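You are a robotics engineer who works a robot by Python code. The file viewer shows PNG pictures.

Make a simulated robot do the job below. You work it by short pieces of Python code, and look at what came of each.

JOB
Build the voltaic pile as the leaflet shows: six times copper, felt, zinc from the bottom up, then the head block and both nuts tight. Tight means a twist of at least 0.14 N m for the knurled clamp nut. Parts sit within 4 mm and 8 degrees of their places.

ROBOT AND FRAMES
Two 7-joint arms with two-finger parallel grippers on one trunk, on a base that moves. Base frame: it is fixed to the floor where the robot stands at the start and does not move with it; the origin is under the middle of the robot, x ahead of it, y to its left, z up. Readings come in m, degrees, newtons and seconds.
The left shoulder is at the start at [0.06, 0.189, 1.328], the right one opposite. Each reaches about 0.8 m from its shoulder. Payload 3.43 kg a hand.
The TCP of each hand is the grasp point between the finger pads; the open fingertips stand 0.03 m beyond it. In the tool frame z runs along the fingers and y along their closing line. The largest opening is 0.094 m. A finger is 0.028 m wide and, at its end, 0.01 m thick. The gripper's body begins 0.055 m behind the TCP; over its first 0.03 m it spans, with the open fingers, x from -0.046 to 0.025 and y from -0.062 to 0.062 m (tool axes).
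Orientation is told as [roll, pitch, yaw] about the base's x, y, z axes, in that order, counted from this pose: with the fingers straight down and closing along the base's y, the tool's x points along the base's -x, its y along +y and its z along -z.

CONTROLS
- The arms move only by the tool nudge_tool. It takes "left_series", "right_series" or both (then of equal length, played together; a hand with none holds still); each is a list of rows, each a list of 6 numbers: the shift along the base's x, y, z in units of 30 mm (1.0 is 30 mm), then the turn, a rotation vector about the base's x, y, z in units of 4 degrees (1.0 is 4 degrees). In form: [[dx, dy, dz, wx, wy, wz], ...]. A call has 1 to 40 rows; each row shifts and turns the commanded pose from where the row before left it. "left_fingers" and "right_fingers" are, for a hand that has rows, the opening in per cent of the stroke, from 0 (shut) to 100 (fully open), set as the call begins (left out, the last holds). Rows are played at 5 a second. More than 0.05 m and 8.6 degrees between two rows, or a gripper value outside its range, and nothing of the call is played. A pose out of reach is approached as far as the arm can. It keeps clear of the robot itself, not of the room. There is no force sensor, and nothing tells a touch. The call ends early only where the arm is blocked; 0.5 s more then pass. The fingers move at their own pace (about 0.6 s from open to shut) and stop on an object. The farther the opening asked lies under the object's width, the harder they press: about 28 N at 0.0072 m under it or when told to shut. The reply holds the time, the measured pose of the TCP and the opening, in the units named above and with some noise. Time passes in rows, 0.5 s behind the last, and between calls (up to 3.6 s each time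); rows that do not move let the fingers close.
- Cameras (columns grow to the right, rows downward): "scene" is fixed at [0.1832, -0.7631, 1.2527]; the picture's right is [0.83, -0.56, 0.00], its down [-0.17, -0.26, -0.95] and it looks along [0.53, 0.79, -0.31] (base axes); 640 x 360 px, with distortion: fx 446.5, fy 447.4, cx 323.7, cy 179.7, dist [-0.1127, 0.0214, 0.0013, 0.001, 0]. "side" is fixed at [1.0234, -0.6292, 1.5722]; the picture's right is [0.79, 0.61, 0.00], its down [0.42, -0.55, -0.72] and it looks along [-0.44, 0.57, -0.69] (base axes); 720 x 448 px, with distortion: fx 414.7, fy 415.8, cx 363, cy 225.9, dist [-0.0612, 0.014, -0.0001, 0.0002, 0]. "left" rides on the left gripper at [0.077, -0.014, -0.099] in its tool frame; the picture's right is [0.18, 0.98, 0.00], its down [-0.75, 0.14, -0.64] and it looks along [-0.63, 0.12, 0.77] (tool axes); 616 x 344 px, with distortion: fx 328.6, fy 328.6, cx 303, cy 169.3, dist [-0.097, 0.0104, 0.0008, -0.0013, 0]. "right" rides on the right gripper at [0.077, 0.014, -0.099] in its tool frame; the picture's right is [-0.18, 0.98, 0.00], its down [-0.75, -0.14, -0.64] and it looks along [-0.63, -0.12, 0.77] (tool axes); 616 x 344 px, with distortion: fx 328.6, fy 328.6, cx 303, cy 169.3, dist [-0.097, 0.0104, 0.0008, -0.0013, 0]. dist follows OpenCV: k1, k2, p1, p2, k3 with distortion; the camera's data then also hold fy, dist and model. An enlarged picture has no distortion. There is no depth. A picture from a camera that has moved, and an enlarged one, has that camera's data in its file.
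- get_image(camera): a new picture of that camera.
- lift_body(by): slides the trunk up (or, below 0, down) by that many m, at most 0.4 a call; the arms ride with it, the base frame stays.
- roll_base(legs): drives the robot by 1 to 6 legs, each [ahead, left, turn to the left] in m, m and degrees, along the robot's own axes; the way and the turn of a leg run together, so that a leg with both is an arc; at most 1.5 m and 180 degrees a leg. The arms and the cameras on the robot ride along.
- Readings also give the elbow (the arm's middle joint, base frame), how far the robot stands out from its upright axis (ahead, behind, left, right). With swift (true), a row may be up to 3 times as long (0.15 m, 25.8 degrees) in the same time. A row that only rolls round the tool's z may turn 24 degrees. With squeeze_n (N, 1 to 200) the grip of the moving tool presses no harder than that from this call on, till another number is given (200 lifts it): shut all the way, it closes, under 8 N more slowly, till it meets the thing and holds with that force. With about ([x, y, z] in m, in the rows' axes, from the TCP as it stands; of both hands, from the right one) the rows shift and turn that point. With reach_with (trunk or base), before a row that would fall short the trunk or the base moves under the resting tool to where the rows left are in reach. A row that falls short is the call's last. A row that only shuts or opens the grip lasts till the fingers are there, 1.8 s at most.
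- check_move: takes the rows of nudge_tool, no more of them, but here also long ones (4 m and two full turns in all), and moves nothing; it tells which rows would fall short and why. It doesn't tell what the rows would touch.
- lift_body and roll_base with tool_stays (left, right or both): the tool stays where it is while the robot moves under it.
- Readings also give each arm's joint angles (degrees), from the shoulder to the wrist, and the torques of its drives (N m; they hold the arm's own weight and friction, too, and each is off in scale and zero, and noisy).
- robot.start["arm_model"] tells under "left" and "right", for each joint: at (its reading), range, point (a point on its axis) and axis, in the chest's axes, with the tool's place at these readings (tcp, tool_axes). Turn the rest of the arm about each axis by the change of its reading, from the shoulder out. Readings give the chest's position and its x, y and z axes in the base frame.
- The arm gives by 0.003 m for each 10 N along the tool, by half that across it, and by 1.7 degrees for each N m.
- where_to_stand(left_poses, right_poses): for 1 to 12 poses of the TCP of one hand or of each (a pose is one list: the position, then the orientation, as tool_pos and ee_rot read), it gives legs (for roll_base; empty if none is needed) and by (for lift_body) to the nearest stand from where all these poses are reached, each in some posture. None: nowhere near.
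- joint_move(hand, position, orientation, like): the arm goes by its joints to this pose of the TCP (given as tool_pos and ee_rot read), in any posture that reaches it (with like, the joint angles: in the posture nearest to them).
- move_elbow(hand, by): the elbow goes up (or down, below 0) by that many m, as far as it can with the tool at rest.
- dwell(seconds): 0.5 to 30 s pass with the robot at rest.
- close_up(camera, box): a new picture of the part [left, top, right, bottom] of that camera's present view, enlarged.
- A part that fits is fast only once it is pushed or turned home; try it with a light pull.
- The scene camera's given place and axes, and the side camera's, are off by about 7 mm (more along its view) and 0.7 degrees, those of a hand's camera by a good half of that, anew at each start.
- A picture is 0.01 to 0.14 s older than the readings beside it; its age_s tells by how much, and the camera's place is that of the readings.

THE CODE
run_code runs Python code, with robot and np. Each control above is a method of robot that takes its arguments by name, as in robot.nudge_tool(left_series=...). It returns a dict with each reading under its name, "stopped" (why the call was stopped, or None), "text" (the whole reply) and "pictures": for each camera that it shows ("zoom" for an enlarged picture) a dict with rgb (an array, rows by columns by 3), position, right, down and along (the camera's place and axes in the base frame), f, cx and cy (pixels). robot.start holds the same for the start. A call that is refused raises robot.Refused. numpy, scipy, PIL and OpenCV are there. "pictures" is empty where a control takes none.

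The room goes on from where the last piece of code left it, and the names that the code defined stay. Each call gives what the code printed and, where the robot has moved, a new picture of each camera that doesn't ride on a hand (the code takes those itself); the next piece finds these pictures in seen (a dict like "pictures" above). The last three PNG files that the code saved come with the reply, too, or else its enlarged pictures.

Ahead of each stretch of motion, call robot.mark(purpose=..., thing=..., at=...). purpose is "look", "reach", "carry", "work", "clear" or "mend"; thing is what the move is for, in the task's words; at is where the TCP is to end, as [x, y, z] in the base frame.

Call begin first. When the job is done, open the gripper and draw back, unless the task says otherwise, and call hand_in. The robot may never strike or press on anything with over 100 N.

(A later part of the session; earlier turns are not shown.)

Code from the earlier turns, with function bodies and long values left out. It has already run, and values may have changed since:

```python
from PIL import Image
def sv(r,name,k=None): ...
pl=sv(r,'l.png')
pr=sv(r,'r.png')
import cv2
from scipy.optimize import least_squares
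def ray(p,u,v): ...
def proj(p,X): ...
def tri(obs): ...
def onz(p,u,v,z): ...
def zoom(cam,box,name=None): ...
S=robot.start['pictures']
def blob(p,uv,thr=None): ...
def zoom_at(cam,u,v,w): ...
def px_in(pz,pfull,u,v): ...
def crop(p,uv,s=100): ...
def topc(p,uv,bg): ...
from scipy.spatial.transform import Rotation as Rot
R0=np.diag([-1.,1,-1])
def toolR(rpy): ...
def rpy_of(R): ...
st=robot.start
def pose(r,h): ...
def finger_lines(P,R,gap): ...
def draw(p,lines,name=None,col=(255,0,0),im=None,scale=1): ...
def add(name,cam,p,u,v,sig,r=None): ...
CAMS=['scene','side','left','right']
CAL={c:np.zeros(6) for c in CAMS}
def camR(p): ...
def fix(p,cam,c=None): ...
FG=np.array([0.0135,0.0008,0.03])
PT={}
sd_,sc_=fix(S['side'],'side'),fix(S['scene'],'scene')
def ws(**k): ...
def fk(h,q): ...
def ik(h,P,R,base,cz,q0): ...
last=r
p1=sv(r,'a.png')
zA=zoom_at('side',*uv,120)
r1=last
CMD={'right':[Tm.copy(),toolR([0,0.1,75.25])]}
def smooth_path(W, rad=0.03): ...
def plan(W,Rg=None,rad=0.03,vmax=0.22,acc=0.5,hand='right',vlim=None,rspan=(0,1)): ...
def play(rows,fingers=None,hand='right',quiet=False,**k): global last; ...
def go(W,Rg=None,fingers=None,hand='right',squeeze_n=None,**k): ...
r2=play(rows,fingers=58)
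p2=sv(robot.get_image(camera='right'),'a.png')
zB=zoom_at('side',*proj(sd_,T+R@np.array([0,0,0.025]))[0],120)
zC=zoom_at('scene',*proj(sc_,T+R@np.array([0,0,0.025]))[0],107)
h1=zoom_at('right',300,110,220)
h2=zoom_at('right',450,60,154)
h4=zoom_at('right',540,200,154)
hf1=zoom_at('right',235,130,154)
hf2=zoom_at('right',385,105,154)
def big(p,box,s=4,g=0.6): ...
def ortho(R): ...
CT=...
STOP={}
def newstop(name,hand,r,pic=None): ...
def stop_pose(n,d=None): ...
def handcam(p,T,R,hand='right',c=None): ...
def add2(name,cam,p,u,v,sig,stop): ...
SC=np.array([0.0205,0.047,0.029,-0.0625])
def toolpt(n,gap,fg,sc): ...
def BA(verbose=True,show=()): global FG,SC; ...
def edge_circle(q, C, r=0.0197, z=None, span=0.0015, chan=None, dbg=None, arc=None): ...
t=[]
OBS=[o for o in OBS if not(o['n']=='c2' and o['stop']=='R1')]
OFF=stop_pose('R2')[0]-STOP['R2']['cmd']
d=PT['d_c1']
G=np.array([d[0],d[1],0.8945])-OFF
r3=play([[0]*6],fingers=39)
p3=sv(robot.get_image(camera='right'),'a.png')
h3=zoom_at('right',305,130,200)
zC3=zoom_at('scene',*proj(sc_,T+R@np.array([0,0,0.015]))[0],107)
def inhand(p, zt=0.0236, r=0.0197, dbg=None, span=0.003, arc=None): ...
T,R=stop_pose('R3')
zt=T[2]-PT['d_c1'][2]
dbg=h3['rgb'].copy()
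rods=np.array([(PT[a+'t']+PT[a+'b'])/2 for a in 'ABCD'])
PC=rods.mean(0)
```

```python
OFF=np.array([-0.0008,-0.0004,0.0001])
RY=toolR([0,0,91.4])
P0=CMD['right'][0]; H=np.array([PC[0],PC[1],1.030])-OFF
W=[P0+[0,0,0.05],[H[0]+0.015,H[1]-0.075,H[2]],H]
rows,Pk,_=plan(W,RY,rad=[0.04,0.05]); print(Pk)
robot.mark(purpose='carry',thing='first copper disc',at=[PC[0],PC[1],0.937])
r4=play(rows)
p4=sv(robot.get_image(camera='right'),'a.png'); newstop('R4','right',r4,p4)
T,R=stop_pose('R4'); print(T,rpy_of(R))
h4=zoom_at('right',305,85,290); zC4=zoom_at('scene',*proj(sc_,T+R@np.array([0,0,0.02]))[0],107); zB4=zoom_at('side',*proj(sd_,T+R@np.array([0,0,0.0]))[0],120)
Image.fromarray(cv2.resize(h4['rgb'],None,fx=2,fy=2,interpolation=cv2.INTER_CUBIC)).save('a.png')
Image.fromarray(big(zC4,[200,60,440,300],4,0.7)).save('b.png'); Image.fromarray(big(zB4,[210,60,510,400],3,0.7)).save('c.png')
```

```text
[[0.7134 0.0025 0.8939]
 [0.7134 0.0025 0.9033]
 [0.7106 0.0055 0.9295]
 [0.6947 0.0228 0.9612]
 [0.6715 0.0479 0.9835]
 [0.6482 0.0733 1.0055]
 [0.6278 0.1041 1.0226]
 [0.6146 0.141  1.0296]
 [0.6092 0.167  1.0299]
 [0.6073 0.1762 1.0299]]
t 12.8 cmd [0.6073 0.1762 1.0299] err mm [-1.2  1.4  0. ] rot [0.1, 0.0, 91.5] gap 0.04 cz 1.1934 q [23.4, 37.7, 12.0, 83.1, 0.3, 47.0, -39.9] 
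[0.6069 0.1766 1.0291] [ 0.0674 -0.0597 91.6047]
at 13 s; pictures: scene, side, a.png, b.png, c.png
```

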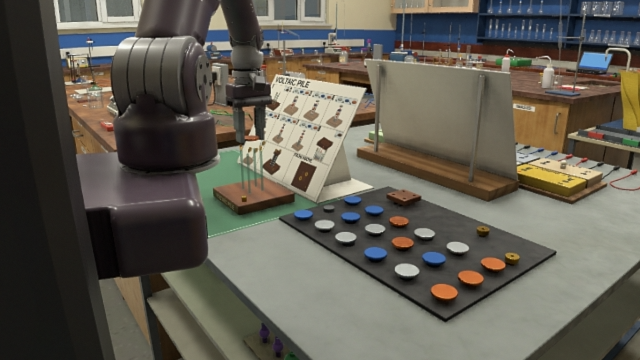

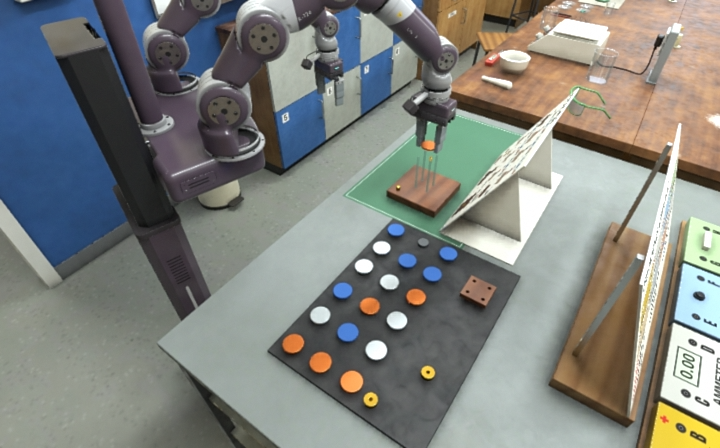

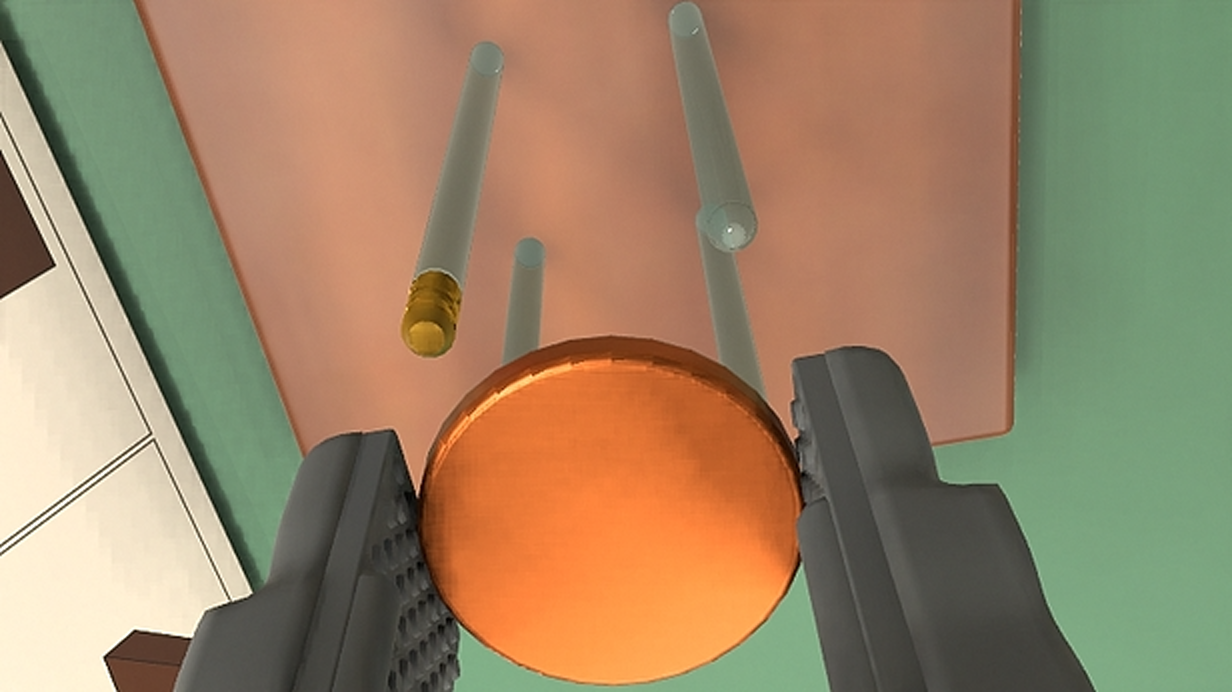

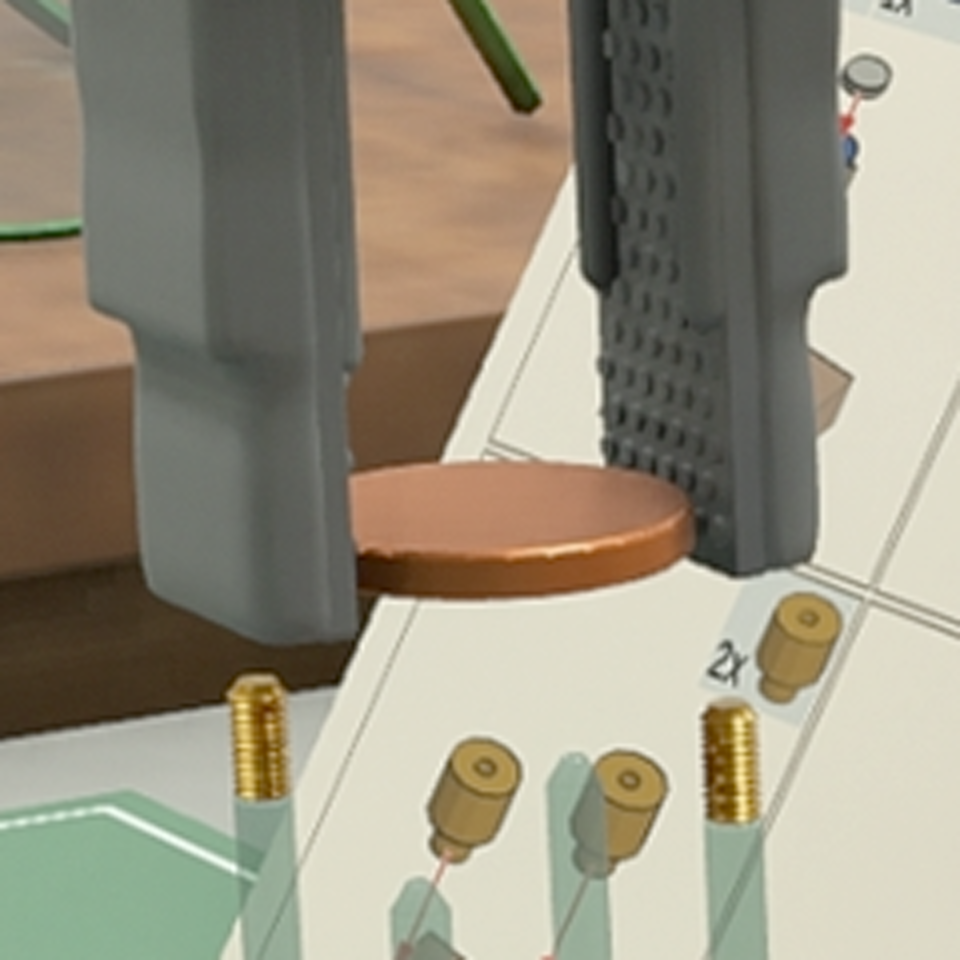

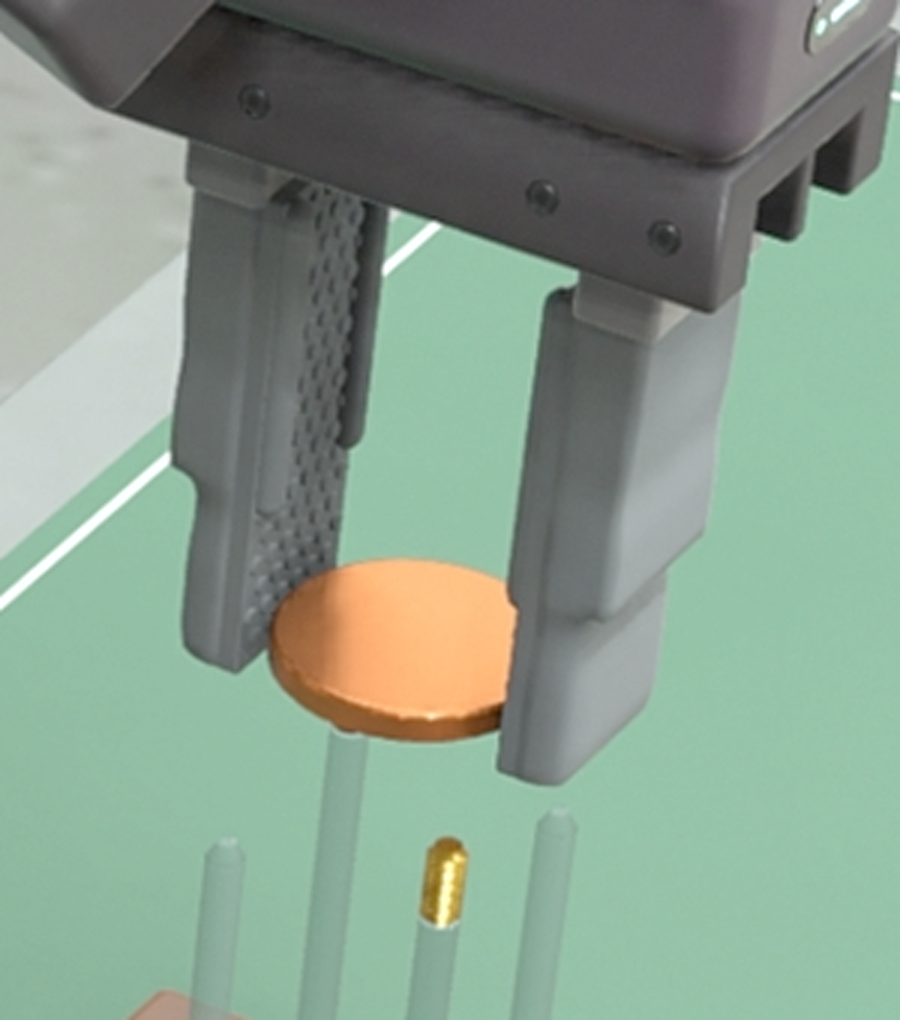

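```python
def ap(n,cam,p,u,v,s,box,sig,stop=None): add2(n,cam,p,(u+.5)/s-.5+box[0],(v+.5)/s-.5+box[1],sig,stop)
for n,u,v in (('Ct',426,338),('At',733,233),('Ab',686,20),('Cb',487,59),('Db',530,252)): ap(n,'right',h4,u,v,2,(0,0),1.0,'R4')
ap('c1','right',h4,1011,430,2,(0,0),2.5,'R4')
for n,u,v in (('Bt',258,678),('Ct',730,703),('At',417,880),('Dt',575,755)): ap(n,'scene',zC4,u,v,4,(200,60),0.7)
for n,u,v in ((('F','right',1,-1),735,577),(('F','right',1,1),354,637)): ap(n,'scene',zC4,u,v,4,(200,60),1.0,'R4')
for n,u,v in (('At',226,843),('Ct',447,843),('Dt',557,813)): ap(n,'side',zB4,u,v,3,(210,60),0.7)
for n,u,v in ((('S',2),254,101),(('S',-2),541,196),(('S',-1),665,236)): ap(n,'side',zB4,u,v,3,(210,60),0.6,'R4')
for n,u,v in ((('F','right',1,1),237,671),(('F','right',1,-1),498,768)): ap(n,'side',zB4,u,v,3,(210,60),1.0,'R4')
BA(show=['At','Bt','Ct','Dt','Ab','Bb','Cb','Db','d_c1'])
def pile():
    rods=np.array([(PT[a+'t']+PT[a+'b'])/2 for a in 'ABCD']); 
    return rods.mean(0), (np.degrees(np.arctan2(*(rods[2]+rods[3]-rods[0]-rods[1])[1::-1]))+np.degrees(np.arctan2(*(rods[1]+rods[3]-rods[0]-rods[2])[1::-1]))-90)/2
PC,PY=pile(); T,R=stop_pose('R4'); print(PC,PY,'tip-pile mm',(T+R@[0,0,.03]-PC)*1000)
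print(inhand(h4,0.0229))
```

```text
out c3 right R1 [-1.9304  4.3617]
chi2 62.83200975507387 409 172
scene [-5.1656  2.8425 -7.5712] [-0.6902  0.1825 -0.2324] sd [1.5513 1.0402 1.5628]
side [ 1.4048 -0.1886 -5.5023] [ 0.32   -0.2726  0.2921] sd [1.9302 1.5894 1.6873]
left [ 0.37   -2.3352  6.2168] [-0.1383 -0.1577  0.0675] sd [0.3997 0.4359 0.5633]
right [-1.4192 -1.1348  3.1428] [0.0396 0.36   0.1762] sd [0.1985 0.3122 0.4581]
FG [0.0136 0.0009 0.0299] SC [ 0.0245  0.0396  0.0216 -0.0641]
L0 [0.4989 0.0935 1.1113] [-0.1   0.08 -0.04] d [ 0.8  0.1 -0.1] vs cmd 
R0 [ 0.3665 -0.2438  1.1245] [-0.03  0.07 -0.04] d [ 0.2 -0.5  0. ] vs cmd [-344.8 -246.3  204.5]
R1 [0.4511 0.0902 0.9907] [ 0.    0.14 75.24] d [-0.1 -0.2  0.3] vs cmd [-260.2   87.8   70.7]
R2 [0.7104 0.0016 0.9204] [ 0.28  0.22 91.68] d [-0.3  0.5 -0.4] vs cmd [-0.9 -0.8  0.4]
R3 [0.7126 0.0025 0.8935] [ 0.19 -0.08 91.59] d [-0.2  0.2 -0.1] vs cmd [-0.8 -0.  -0.4]
R4 [0.6066 0.1765 1.0294] [ 0.1   0.   91.61] d [-0.3 -0.1  0.3] vs cmd [-0.7  0.3 -0.5]
At [0.5895 0.1579 0.9748] [0.4 0.5 0.5]
Bt [0.5889 0.193  0.988 ] [0.5 0.8 0.6]
Ct [0.6243 0.1589 0.9879] [0.4 0.5 0.5]
Dt [0.6235 0.1933 0.9748] [0.4 0.6 0.5]
Ab [0.5895 0.158  0.8749] [0.4 0.5 0.7]
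Bb [0.5889 0.1931 0.8749] [0.6 0.8 0.7]
Cb [0.6244 0.1589 0.8748] [0.5 0.5 0.7]
Db [0.6235 0.1935 0.8751] [0.5 0.6 0.7]
d_c1 [0.7125 0.0017 0.8705] [0.5 0.5 0.6]
[0.6066 0.1758 0.9281] 1.130630344393424 tip-pile mm [-0.0421  0.6819 71.224 ]
(array([ 0.0009, -0.0001,  0.0229]), np.float64(0.01984963953781932), 0.09834269171834012)
at 13 s; pictures: none, as the robot has not moved
```

```python
OFFP=np.array([-0.0007,0.0003,-0.0005]); RP=toolR([0,0,91.15])
Lw=np.array([PC[0],PC[1]+0.0002,0.9360])-OFFP
r5=go([[Lw[0],Lw[1],1.022],Lw],RP,rad=0.005,vmax=0.08,acc=0.25,rspan=(0,0.3))
p5=sv(robot.get_image(camera='right'),'a.png'); newstop('R5','right',r5,p5)
T,R=stop_pose('R5'); print(T,rpy_of(R))
h5=zoom_at('right',305,120,330); zC5=zoom_at('scene',*proj(sc_,[PC[0],PC[1],0.935])[0],130); zB5=zoom_at('side',*proj(sd_,[PC[0],PC[1],0.935])[0],120)
Image.fromarray(cv2.resize(h5['rgb'],None,fx=2,fy=2,interpolation=cv2.INTER_CUBIC)).save('a.png')
Image.fromarray(big(zC5,[170,0,470,358],3,0.7)).save('b.png'); Image.fromarray(big(zB5,[210,30,510,400],3,0.7)).save('c.png')
```

```text
t 14.7 cmd [0.6073 0.1757 0.9365] err mm [-1.1  0.3 -0.5] rot [0.2, -0.2, 91.0] gap 0.04 cz 1.1934 q [23.4, 47.3, 16.5, 79.9, 0.4, 36.2, -39.6] 
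[0.6062 0.1755 0.9357] [ 0.18   -0.1557 91.0719]
at 15 s; pictures: scene, side, a.png, b.png, c.png
```

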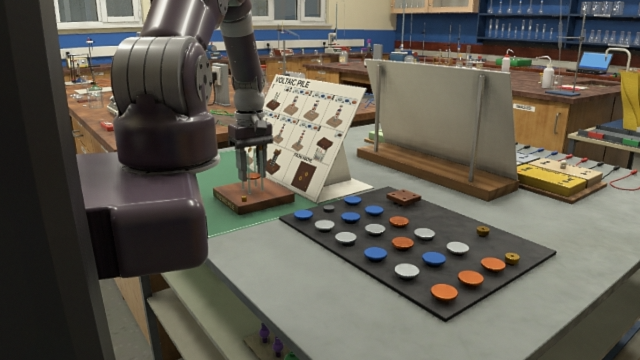

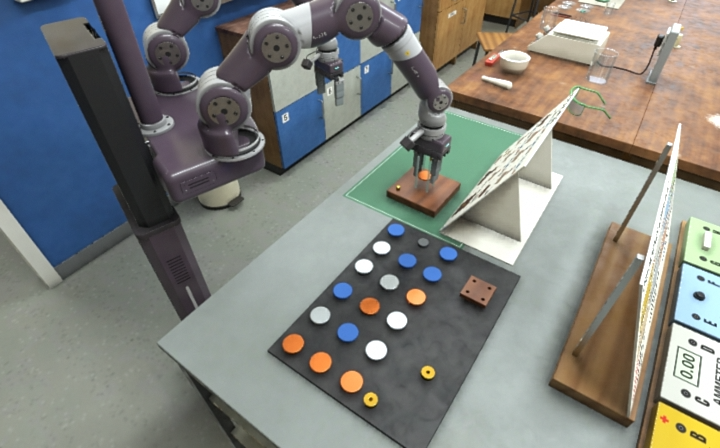

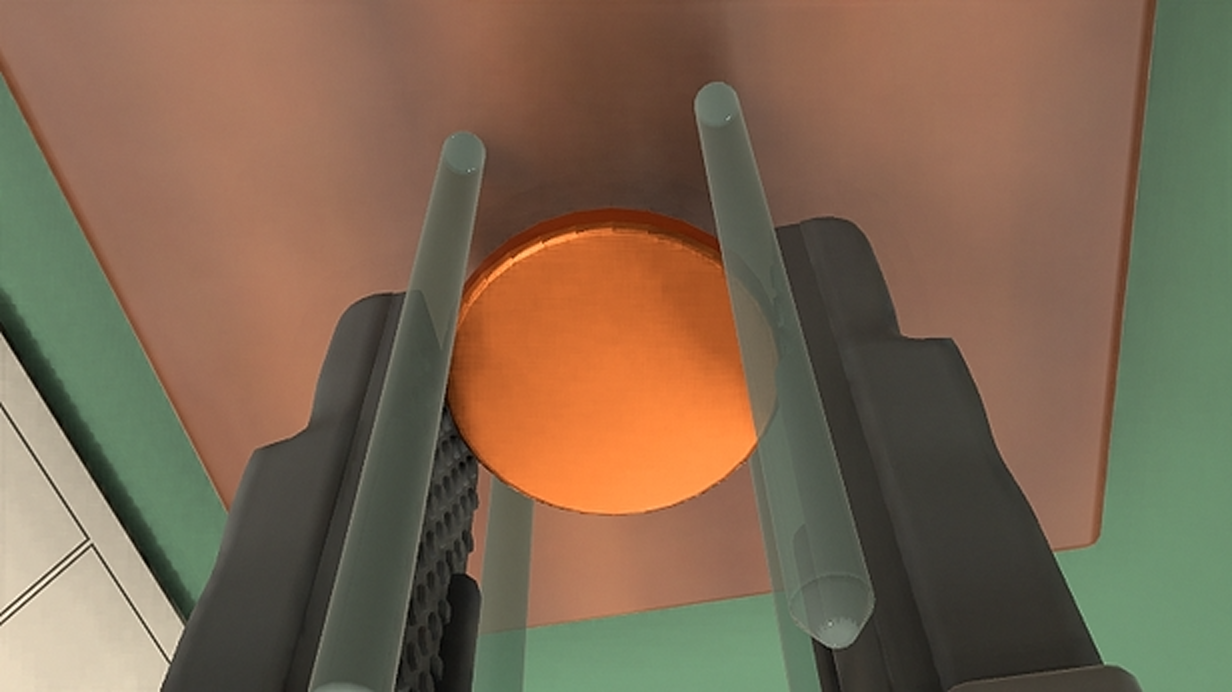

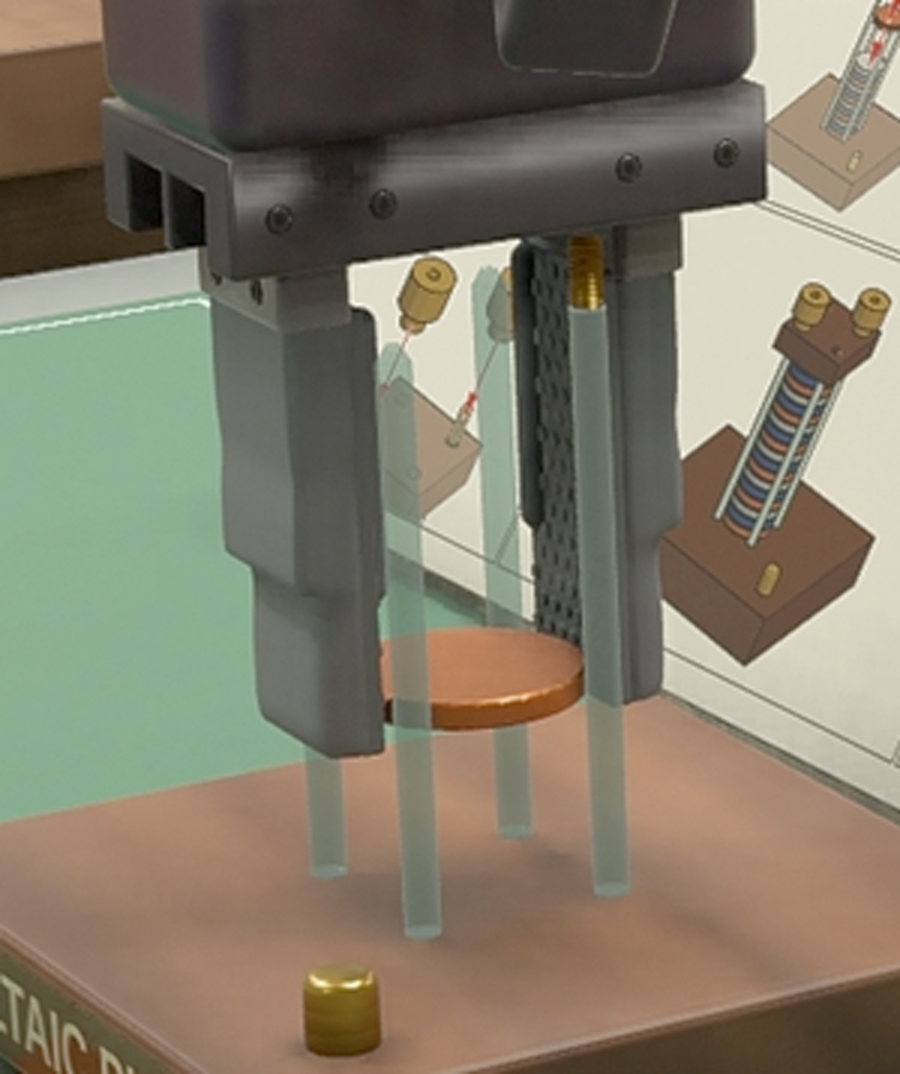

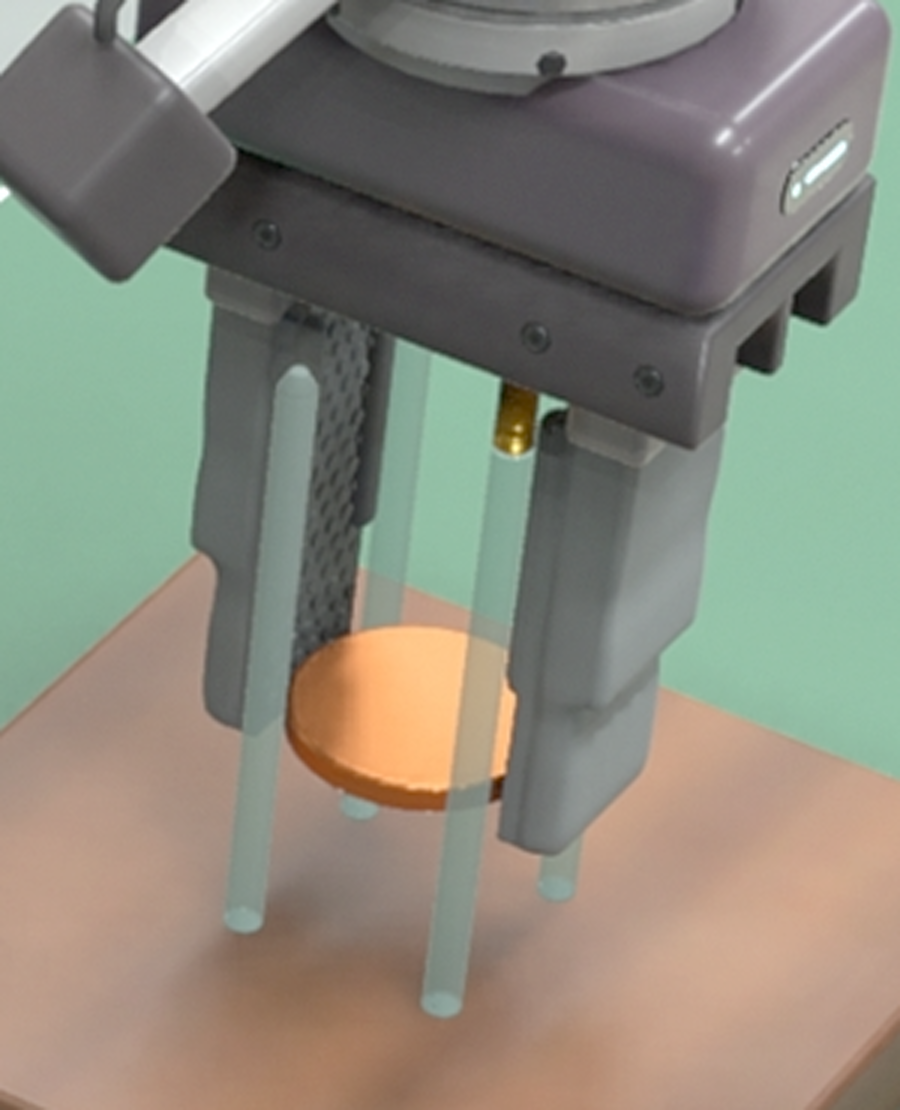

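```python
for n,u,v in (('At',838,632),('Ab',716,104),('Cb',464,153)): ap(n,'right',h5,u,v,2,(0,0),1.0,'R5')
ap('c1','right',h5,1097,543,2,(0,0),2.5,'R5')
for n,u,v in ((('S',1),279,218),(('S',2),383,203),(('S',-2),628,166),(('S',-1),726,153)): ap(n,'scene',zC5,u,v,3,(170,0),0.5,'R5')
for n,u,v in ((('S',2),267,234),(('S',-2),536,337),(('S',-1),648,380)): ap(n,'side',zB5,u,v,3,(210,30),0.6,'R5')
ap(('F','right',1,-1),'side',zB5,499,839,3,(210,30),1.0,'R5'); ap(('F','right',1,1),'scene',zC5,383,751,3,(170,0),1.0,'R5')
BA(verbose=False); PC,PY=pile(); T,R=stop_pose('R5'); print(PC,PY,'tip-pile mm',(T+R@[0,0,.03]-PC)*1000,'vs cmd',(T-STOP['R5']['cmd'])*1000)
robot.mark(purpose='clear',thing='first copper disc',at=[PC[0],PC[1],0.936])
r6=play([[0]*6],fingers=58)
h6=zoom_at('right',305,120,330); zC6=zoom_at('scene',*proj(sc_,[PC[0],PC[1],0.92])[0],107)
Image.fromarray(cv2.resize(h6['rgb'],None,fx=1.5,fy=1.5,interpolation=cv2.INTER_CUBIC)).save('a.png')
Image.fromarray(big(zC6,[170,100,470,358],3,0.7)).save('b.png')
```

```text
[0.6064 0.1757 0.9281] 1.1369961480159105 tip-pile mm [  0.2354   0.1675 -22.2268] vs cmd [-0.5098  0.1067 -0.5852]
t 15.3 cmd [0.6073 0.1757 0.9365] err mm [ 0.3  0.6 -0.2] rot [0.3, -0.1, 91.0] gap 0.0542 cz 1.1934 q [23.5, 47.4, 16.4, 79.7, 0.5, 36.4, -39.7]
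at 15 s; pictures: scene, side, a.png, b.png
```

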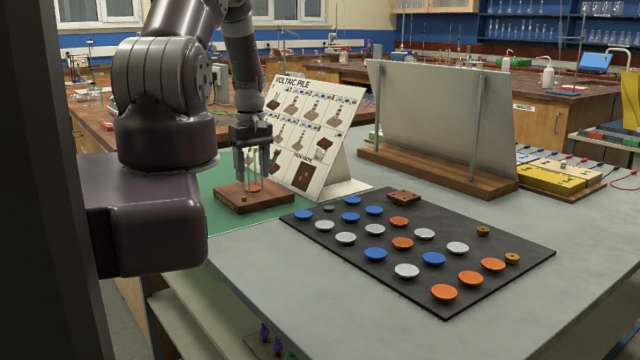

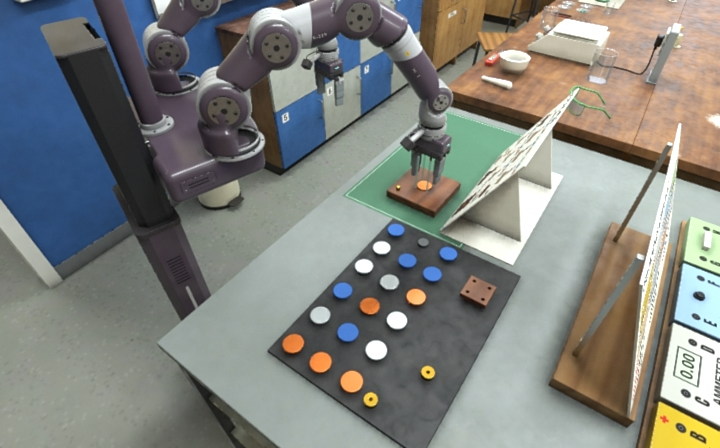

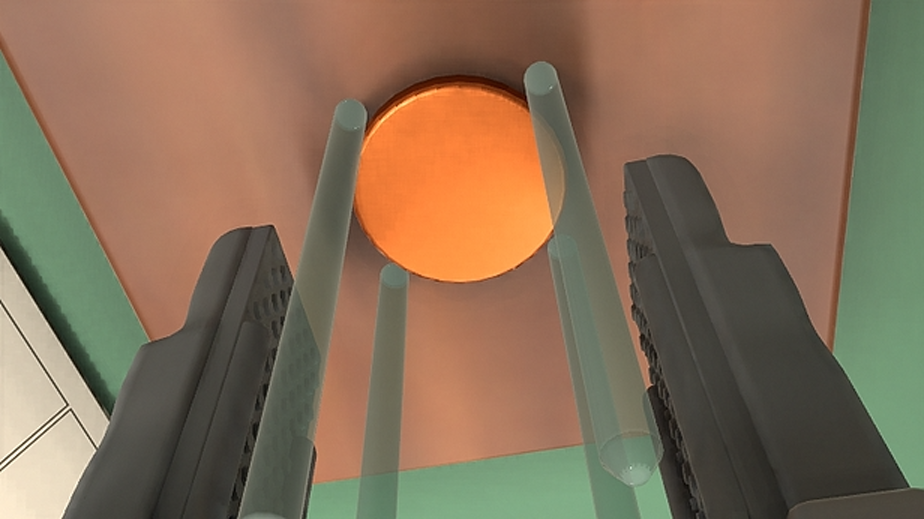

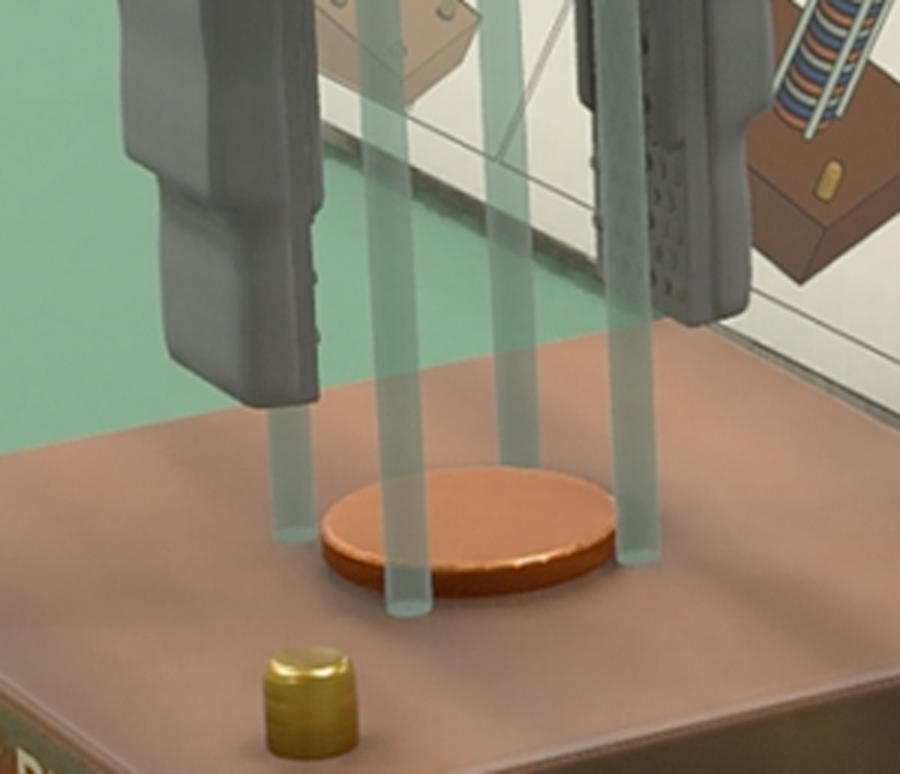

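```python
LF0=np.array([0.716,0.070,0.85]); LFu=np.array([0.8685,0.076,1.112])-LF0; LFv=np.array([-0.0215,0.412,0])
def leaf_dist(Pk,R,gap=0.056):
    g=[]
    for x in(-.014,.014):
        for y in(-gap/2-.016,gap/2+.016):
            for z in np.linspace(-.055,.03,5): g.append((x,y,z))
    for x in(-.025,.025):
        for y in np.linspace(-.056,.056,5):
            for z in(-.055,-.08,-.11): g.append((x,y,z))
    for y in(-.02,.02):
        for z in(-.055,-.11): g.append((-.05,y,z))
    for a in np.linspace(0,6.28,9):
        for z in(-.14,-.18,-.22): g.append((.05*np.cos(a),.05*np.sin(a),z))
    Q=np.vstack([np.linspace(a,b,4) for a,b in zip(Pk[:-1],Pk[1:])]); X=(Q[:,None]+np.array(g)@R.T).reshape(-1,3)-LF0
    u=np.clip(X@LFu/(LFu@LFu),0,1); v=np.clip(X@LFv/(LFv@LFv),0,1)
    return np.linalg.norm(X-np.outer(u,LFu)-np.outer(v,LFv),axis=1).min()
OFFP=np.array([-0.0006,0.0002,-0.0005]); OFFD=np.array([-0.0007,0.0,-0.0003]); ZG=0.8945
EY=np.array([-np.sin(np.radians(PY)),np.cos(np.radians(PY)),0])
def screws(guess,R,show=False):
    # true TCP from the gripper's screws in the scene camera and the side camera (template match round the predicted place)
    pass
def reach(k):
    d=PT['d_'+k]; G=np.array([d[0],d[1],ZG])-OFFD; P0=CMD['right'][0]
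    W=[P0-0.075*EY+[0,0,0.015]]; rad=[0.035]
    if d[0]>0.75 and d[1]>-0.1: W.append([0.665,0.02,W[0][2]-0.005]); rad.append(0.04)
    W+=[G+[0,0,0.055],G]; rad.append(0.035)
    rows,Pk,_=plan(W,RP,rad=rad,vmax=0.23,vlim=lambda q: 0.07+2.5*np.linalg.norm(q-G))
    ld=leaf_dist(Pk,RP); assert ld>0.012,ld
    robot.mark(purpose='reach',thing={'c':'copper','f':'felt','z':'zinc'}[k[0]]+' disc',at=(G+OFFD).tolist())
    r=play(rows); p=zoom_at('right',305,130,200); dbg=p['rgb'].copy()
    c,rad,e=inhand(p,0.0238,dbg=dbg); print(k,'before closing: disc in hand mm',np.round(c[:2]*1000,1),'r',round(rad*1000,2),'fit',round(e,2),'leaflet',round(ld,3))
    return c,dbg
def grip(k):
    r=play([[0]*6],fingers=39,quiet=True); p=zoom_at('right',305,130,200); dbg=p['rgb'].copy()
    c,rad,e=inhand(p,0.0238,dbg=dbg); print(k,'gap',r['right_finger_gap'],'disc in hand mm',np.round(c[:2]*1000,1),'r',round(rad*1000,2),'fit',round(e,2))
    assert 0.0375<r['right_finger_gap']<0.0412
    return c,dbg
c,dbg=reach('f1'); Image.fromarray(dbg).save('a.png')
T=CMD['right'][0]; zz=zoom_at('scene',*proj(sc_,T+[0,0,-0.02])[0],107); draw(fix(zz,'scene'),finger_lines(T+OFFD,RP,last['right_finger_gap']),'b.png',scale=1.5);
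```

```text
t 17.3 cmd [ 0.6396 -0.0074  0.8948] err mm [-2.3  0.  -0.3] rot [0.3, 0.1, 91.2] gap 0.0542 cz 1.1934 q [45.5, 37.8, 28.6, 97.4, 0.4, 16.4, -61.8] 
f1 before closing: disc in hand mm [-0.8 -0.6] r 20.29 fit 0.09 leaflet 0.072
at 17 s; pictures: scene, side, a.png, b.png
```

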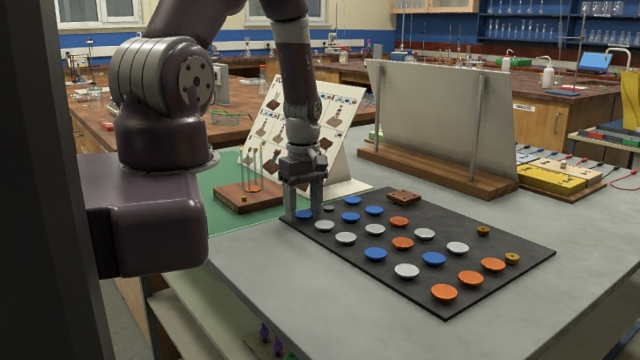

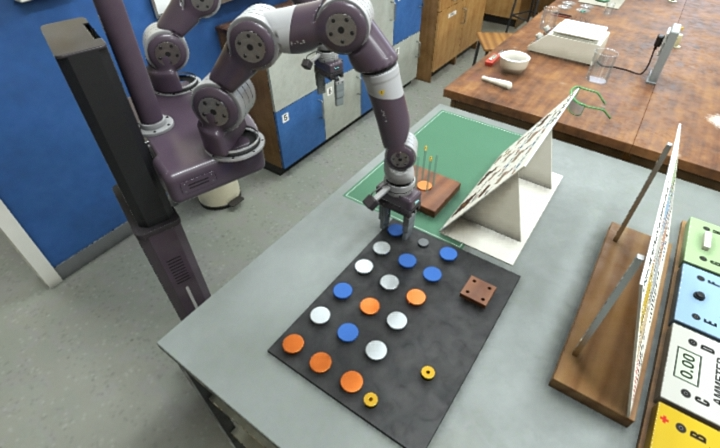

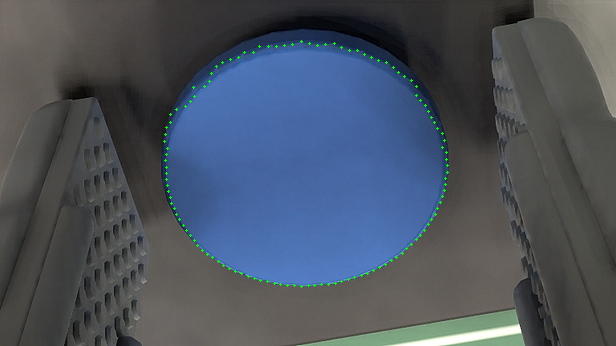

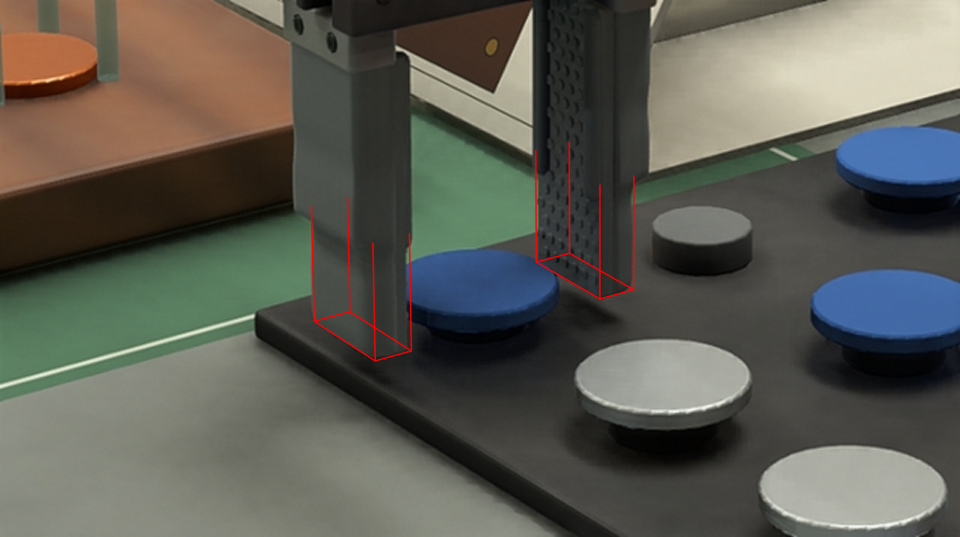

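```python
def match(ref,cur,c,hw=(18,18),s=22):
    u,v=int(round(c[0])),int(round(c[1])); a=ref[v-hw[1]:v+hw[1]+1,u-hw[0]:u+hw[0]+1].astype(np.float32)
    b=cv2.copyMakeBorder(cur,60,60,60,60,cv2.BORDER_REPLICATE)[60+v-hw[1]-s:60+v+hw[1]+s+1,60+u-hw[0]-s:60+u+hw[0]+s+1].astype(np.float32)
    m=cv2.matchTemplate(b,a,cv2.TM_CCOEFF_NORMED); j,i=np.unravel_index(m.argmax(),m.shape); d=np.array([i-s,j-s],float)
    if 0<i<2*s and 0<j<2*s:
        d[0]+=0.5*(m[j,i-1]-m[j,i+1])/(m[j,i-1]-2*m[j,i]+m[j,i+1]); d[1]+=0.5*(m[j-1,i]-m[j+1,i])/(m[j-1,i]-2*m[j,i]+m[j+1,i])
    return d,m.max()
T4,R4=stop_pose('R4'); _T=(STOP['R4']['T0'],STOP['R4']['R0'])
uvC4=proj(sc_,T4)[0]
def rezoom(cam,ref,w):
    # same box as the reference zoom
    pf=S[cam]; best=None
    return zoom_at(cam,*REFUV[cam],w)
T4r=STOP['R4']['T0']; R4r=STOP['R4']['R0']
def hover_check():
    # hand camera: where the two near rod tips are, in tool axes, against the reference
    p=zoom_at('right',305,85,290); out=[]
    for n in ('Ct','At'):
        q0=handcam(h4,T4,R4); uv0=proj(q0,PT[n])[0]; d,sc=match(h4['rgb'],p['rgb'],uv0,(16,16))
        X=onz(q0,*(uv0+d),PT[n][2]); out.append((PT[n]-X,sc))
    # fixed cameras: shift of the fingers
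    A=[];b=[]
    for cam,ref,w,Xs in (('scene',zC4,107,[(0.0136,-0.03,0.005),(0.0136,0.03,0.005)]),('side',zB4,120,[(0.0245,-0.0216,-0.064),(0.0245,-0.0396,-0.064),(0.0245,0.0216,-0.064)])):
        q0=fix(ref,cam); pz=zoom_at(cam,*proj({'scene':sc_,'side':sd_}[cam],T4r+R4r@np.array([0,0,0.02 if cam=='scene' else 0]))[0],w)
        for x in Xs:
            X=T4+R4@np.array(x); uv0=proj(q0,X)[0]; d,sc=match(ref['rgb'],pz['rgb'],uv0,(16,16) if cam=='scene' else (9,9),s=14)
            if sc<0.6: continue
            uv=uv0+d+[ref['cx']-pz['cx'],ref['cy']-pz['cy']]
            J=np.stack([(proj(q0,X+np.eye(3)[i]*1e-3)[0]-uv0)/1e-3 for i in range(3)],1); A.append(J); b.append(uv-uv0)
    dT=np.linalg.lstsq(np.vstack(A),np.concatenate(b),rcond=None)[0]
    hand=np.mean([o[0] for o in out if o[1]>0.7],0) if any(o[1]>0.7 for o in out) else np.full(3,np.nan)
    hand=hand+np.array([0,-0.42*dT[2],0])*0
    eh=T4+hand-PC; ef=T4+dT-PC
    print('  hover: hand cam',np.round(eh[:2]*1000,1),[round(float(o[1]),2) for o in out],'fixed cams',np.round(ef[:2]*1000,1),'z',round(T4[2]+dT[2],4),len(A))
    return eh,ef,p
def carry(k,n):
    P0=CMD['right'][0]; H=np.array([PC[0],PC[1],1.0294])-OFFP
    W=[P0+[0,0,0.055]]; rad=[0.045]
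    if P0[0]>0.75 and P0[1]>-0.1: W.append([0.665,0.035,1.005]); rad.append(0.04)
    W+=[[H[0]+0.2*(W[-1][0]-H[0])*min(1,0.075/(H[1]-W[-1][1])*2.5),H[1]-0.075,H[2]],H]; rad.append(0.05)
    rows,Pk,_=plan(W,RP,rad=rad,vmax=0.23); ld=leaf_dist(Pk,RP,0.04); assert ld>0.012,ld
    robot.mark(purpose='carry',thing={'c':'copper','f':'felt','z':'zinc'}[k[0]]+' disc',at=[PC[0],PC[1],zrel(n)])
    play(rows); return hover_check()
TH=0.005
def zrel(n): return max(0.936,0.875+TH*n+0.0313)   # n discs already in the pile
c,dbg=grip('f1')
eh,ef,p=carry('f1',1); Image.fromarray(cv2.resize(p['rgb'],None,fx=1.5,fy=1.5)).save('a.png'); print(inhand(p,0.0238))
```

```text
f1 gap 0.0399 disc in hand mm [-1.4  0.2] r 20.33 fit 0.11
t 20.0 cmd [0.607  0.1755 1.0299] err mm [-0.1 -0.8  1.2] rot [0.2, 0.1, 91.1] gap 0.0399 cz 1.1934 q [23.5, 36.8, 13.5, 82.3, 0.2, 47.5, -39.5] 
  hover: hand cam [ 0.1 -0.9] [0.89, 0.91] fixed cams [ 0.2 -1.1] z 1.0307 5
(array([-0.0009,  0.    ,  0.0238]), np.float64(0.020056229647539038), 0.14700829771884666)
at 20 s; pictures: scene, side, a.png
```

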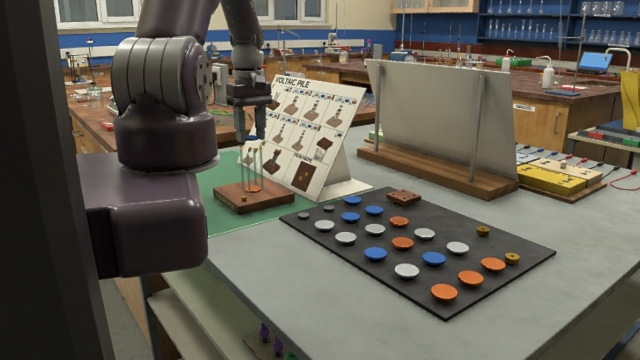

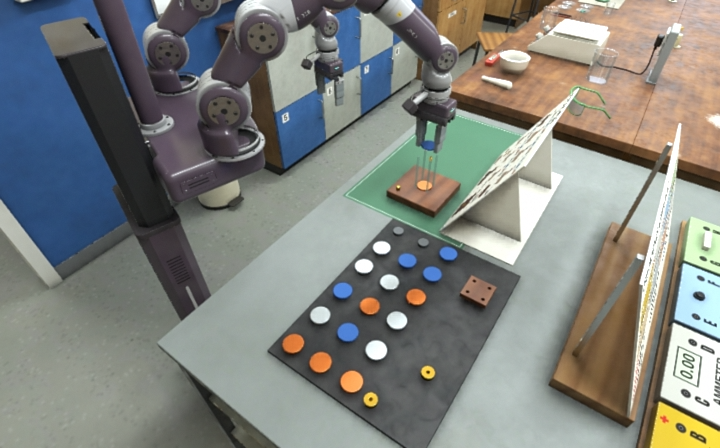

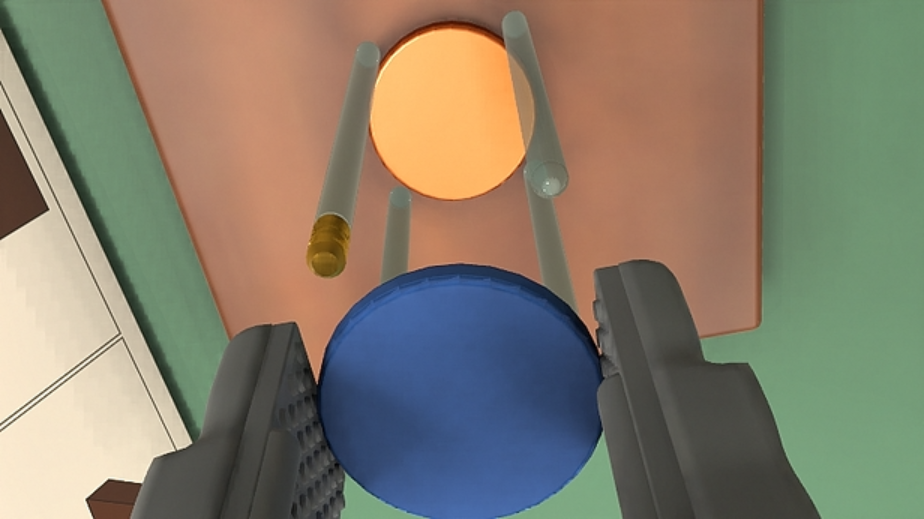

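```python
T5,R5_=stop_pose('R5')
def low_check():
    # hand camera: tip of the near glass rod and the brass rod's edge against the first placing (only valid at the same height)
    A=[];b=[]; Tn=CMD['right'][0]+OFFP
    for cam,ref,w,Xs in (('scene',zC5,130,[(0.0245,s,-0.064) for s in(-.0396,-.0216,.0216,.0396)]),('side',zB5,120,[(0.0245,s,-0.064) for s in(-.0396,-.0216,.0216)])):
        q0=fix(ref,cam); pz=zoom_at(cam,*proj({'scene':sc_,'side':sd_}[cam],[PC[0],PC[1],Tn[2]])[0],w); q1=fix(pz,cam)
        for x in Xs:
            X=T5+R5_@np.array(x); X1=X+Tn-T5; uv0=proj(q0,X)[0]; uv1=proj(q1,X1)[0]; sh=np.round(uv1-uv0).astype(int)
            cur=np.roll(pz['rgb'],(-sh[1],-sh[0]),(0,1)); d,sc=match(ref['rgb'],cur,uv0,(7,7),s=8)
            if sc<0.6: continue
            J=np.stack([(proj(q1,X1+np.eye(3)[i]*1e-3)[0]-uv1)/1e-3 for i in range(3)],1); A.append(J); b.append(uv0+sh+d-uv1)
    dT=np.linalg.lstsq(np.vstack(A),np.concatenate(b),rcond=None)[0]; e=Tn+dT-PC
    print('  low: fixed cams',np.round(e[:2]*1000,1),'z',round(Tn[2]+dT[2],4),len(A)); return e
def lower(n,eh):
    Lw=np.array([PC[0],PC[1]+0.0001,zrel(n)])-OFFP
    top=np.array([Lw[0]-0.4*eh[0],Lw[1]-0.4*eh[1],1.020])
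    go([top,Lw],RP,rad=0.005,vmax=0.10,acc=0.25,vlim=lambda q: 0.05 if q[2]>1.0 else 0.1)
    return low_check()
def release(k):
    robot.mark(purpose='clear',thing={'c':'copper','f':'felt','z':'zinc'}[k[0]]+' disc',at=(CMD['right'][0]+OFFP).tolist())
    play([[0]*6],fingers=58,quiet=True)
    h=zoom_at('right',305,120,330); z=zoom_at('scene',*proj(sc_,[PC[0],PC[1],0.925])[0],107)
    return h,z
e=lower(1,eh); h,z=release('f1')
Image.fromarray(np.hstack([cv2.resize(h['rgb'][:,120:500],(760,692)),cv2.resize(big(z,[200,12,440,358],2,0.7),(480,692))])).save('a.png')
```

```text
t 22.0 cmd [0.607  0.1756 0.9365] err mm [-2.2 -0.1 -0.4] rot [0.2, 0.1, 91.1] gap 0.0399 cz 1.1933 q [23.4, 46.6, 18.0, 78.8, 0.2, 36.7, -39.5] 
  low: fixed cams [ 0.2 -0.7] z 0.9364 7
at 23 s; pictures: scene, side, a.png
```

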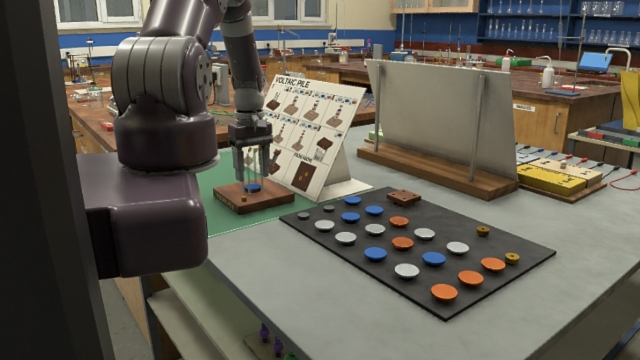

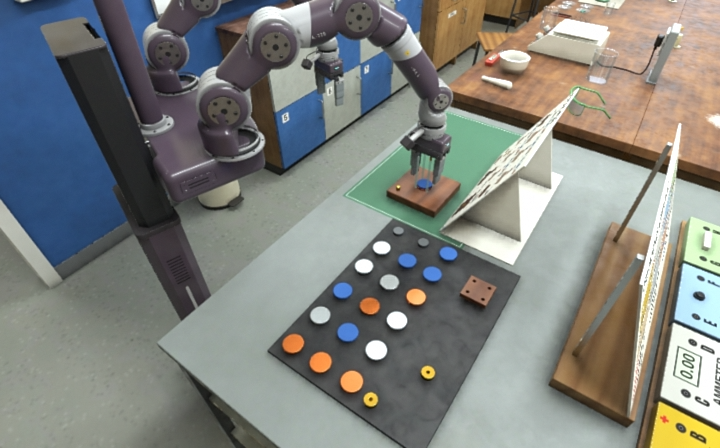

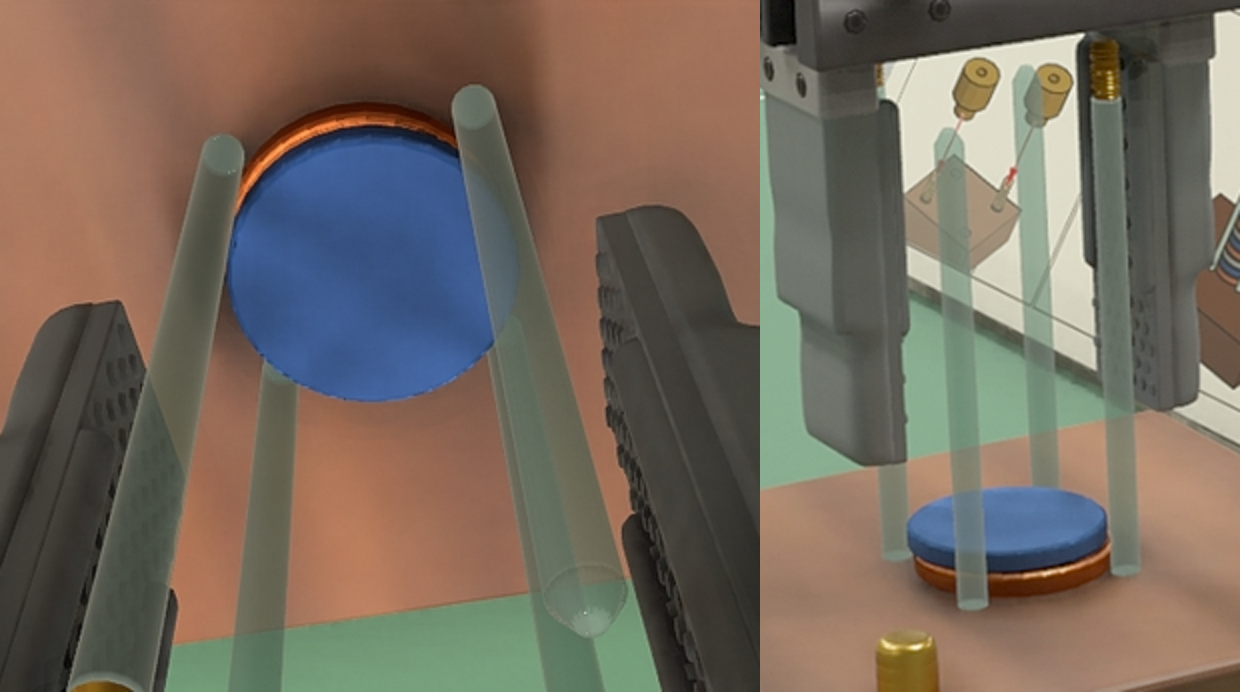

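```python
OFFP=np.array([-0.0005,-0.0002,-0.0004])
NP=2
def cycle(k):
    global NP
    c,dbg=reach(k)
    assert abs(c[0])<0.0017 and abs(c[1])<0.003,'disc off centre'
    c,dbg=grip(k)
    eh,ef,p=carry(k,NP); c2,rad,e=inhand(p,0.0238)
    assert np.abs(eh[:2]).max()<0.002 and np.abs(ef[:2]).max()<0.002 and abs(c2[0])<0.002 and abs(rad-0.02)<0.0007,('hover off',c2,rad)
    e=lower(NP,eh); assert last['right_finger_gap']>0.038
    h,z=release(k); NP+=1
    return np.hstack([dbg[:,150:460],h['rgb'][:,160:460],big(z,[220,12,420,358],1,0.7)])
ims=[]
try:
    for k in ('z1','c2'): ims.append(cycle(k))
finally:
    if ims: Image.fromarray(np.vstack(ims)).save('a.png')
```

```text
t 25.1 cmd [ 0.6469 -0.0777  0.8948] err mm [-0.6  0.6  0.8] rot [0.0, 0.1, 91.2] gap 0.0551 cz 1.1936 q [56.3, 36.2, 28.6, 102.9, 0.4, 12.2, -72.6] 
z1 before closing: disc in hand mm [0.1 0.6] r 19.79 fit 0.07 leaflet 0.079
z1 gap 0.0397 disc in hand mm [ 0.  -0.1] r 19.84 fit 0.09
t 28.4 cmd [0.6069 0.1759 1.0298] err mm [-0.7 -1.4 -0.6] rot [0.1, 0.0, 91.2] gap 0.0397 cz 1.1949 q [23.5, 37.9, 12.0, 83.2, 0.1, 46.9, -39.5] 
  hover: hand cam [ 0.5 -1. ] [0.92, 0.93] fixed cams [ 0.5 -0.6] z 1.0288 5
t 30.4 cmd [0.6069 0.176  0.9364] err mm [-0.9  0.5  0.3] rot [0.1, 0.0, 91.2] gap 0.0397 cz 1.1949 q [23.4, 47.4, 16.3, 79.9, 0.1, 36.4, -39.4] 
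  low: fixed cams [0.2 0.3] z 0.9369 7
t 33.7 cmd [ 0.7875 -0.1487  0.8948] err mm [-0.8 -1.5  0.9] rot [0.3, 0.1, 91.2] gap 0.0552 cz 1.1939 q [70.3, 53.0, 18.1, 75.3, 0.0, 33.8, -86.3] 
c2 before closing: disc in hand mm [-0.8 -0.5] r 19.73 fit 0.06 leaflet 0.054
c2 gap 0.0399 disc in hand mm [-0.7  0.1] r 19.75 fit 0.16
t 37.2 cmd [0.6069 0.1759 1.0298] err mm [-1.2 -1.9  0.5] rot [0.0, 0.1, 91.2] gap 0.0399 cz 1.1946 q [23.3, 36.6, 14.5, 81.8, -0.1, 47.2, -39.2] 
  hover: hand cam [-0.4 -1.4] [0.91, 0.78] fixed cams [-0.5 -1.7] z 1.029 5
t 39.3 cmd [0.6069 0.176  0.9364] err mm [-0.5 -0.1  0.1] rot [0.0, 0.1, 91.3] gap 0.0399 cz 1.1946 q [23.3, 46.4, 18.6, 78.2, 0.0, 36.8, -39.3] 
  low: fixed cams [0.1 0.8] z 0.9366 7
at 40 s; pictures: scene, side, a.png
```

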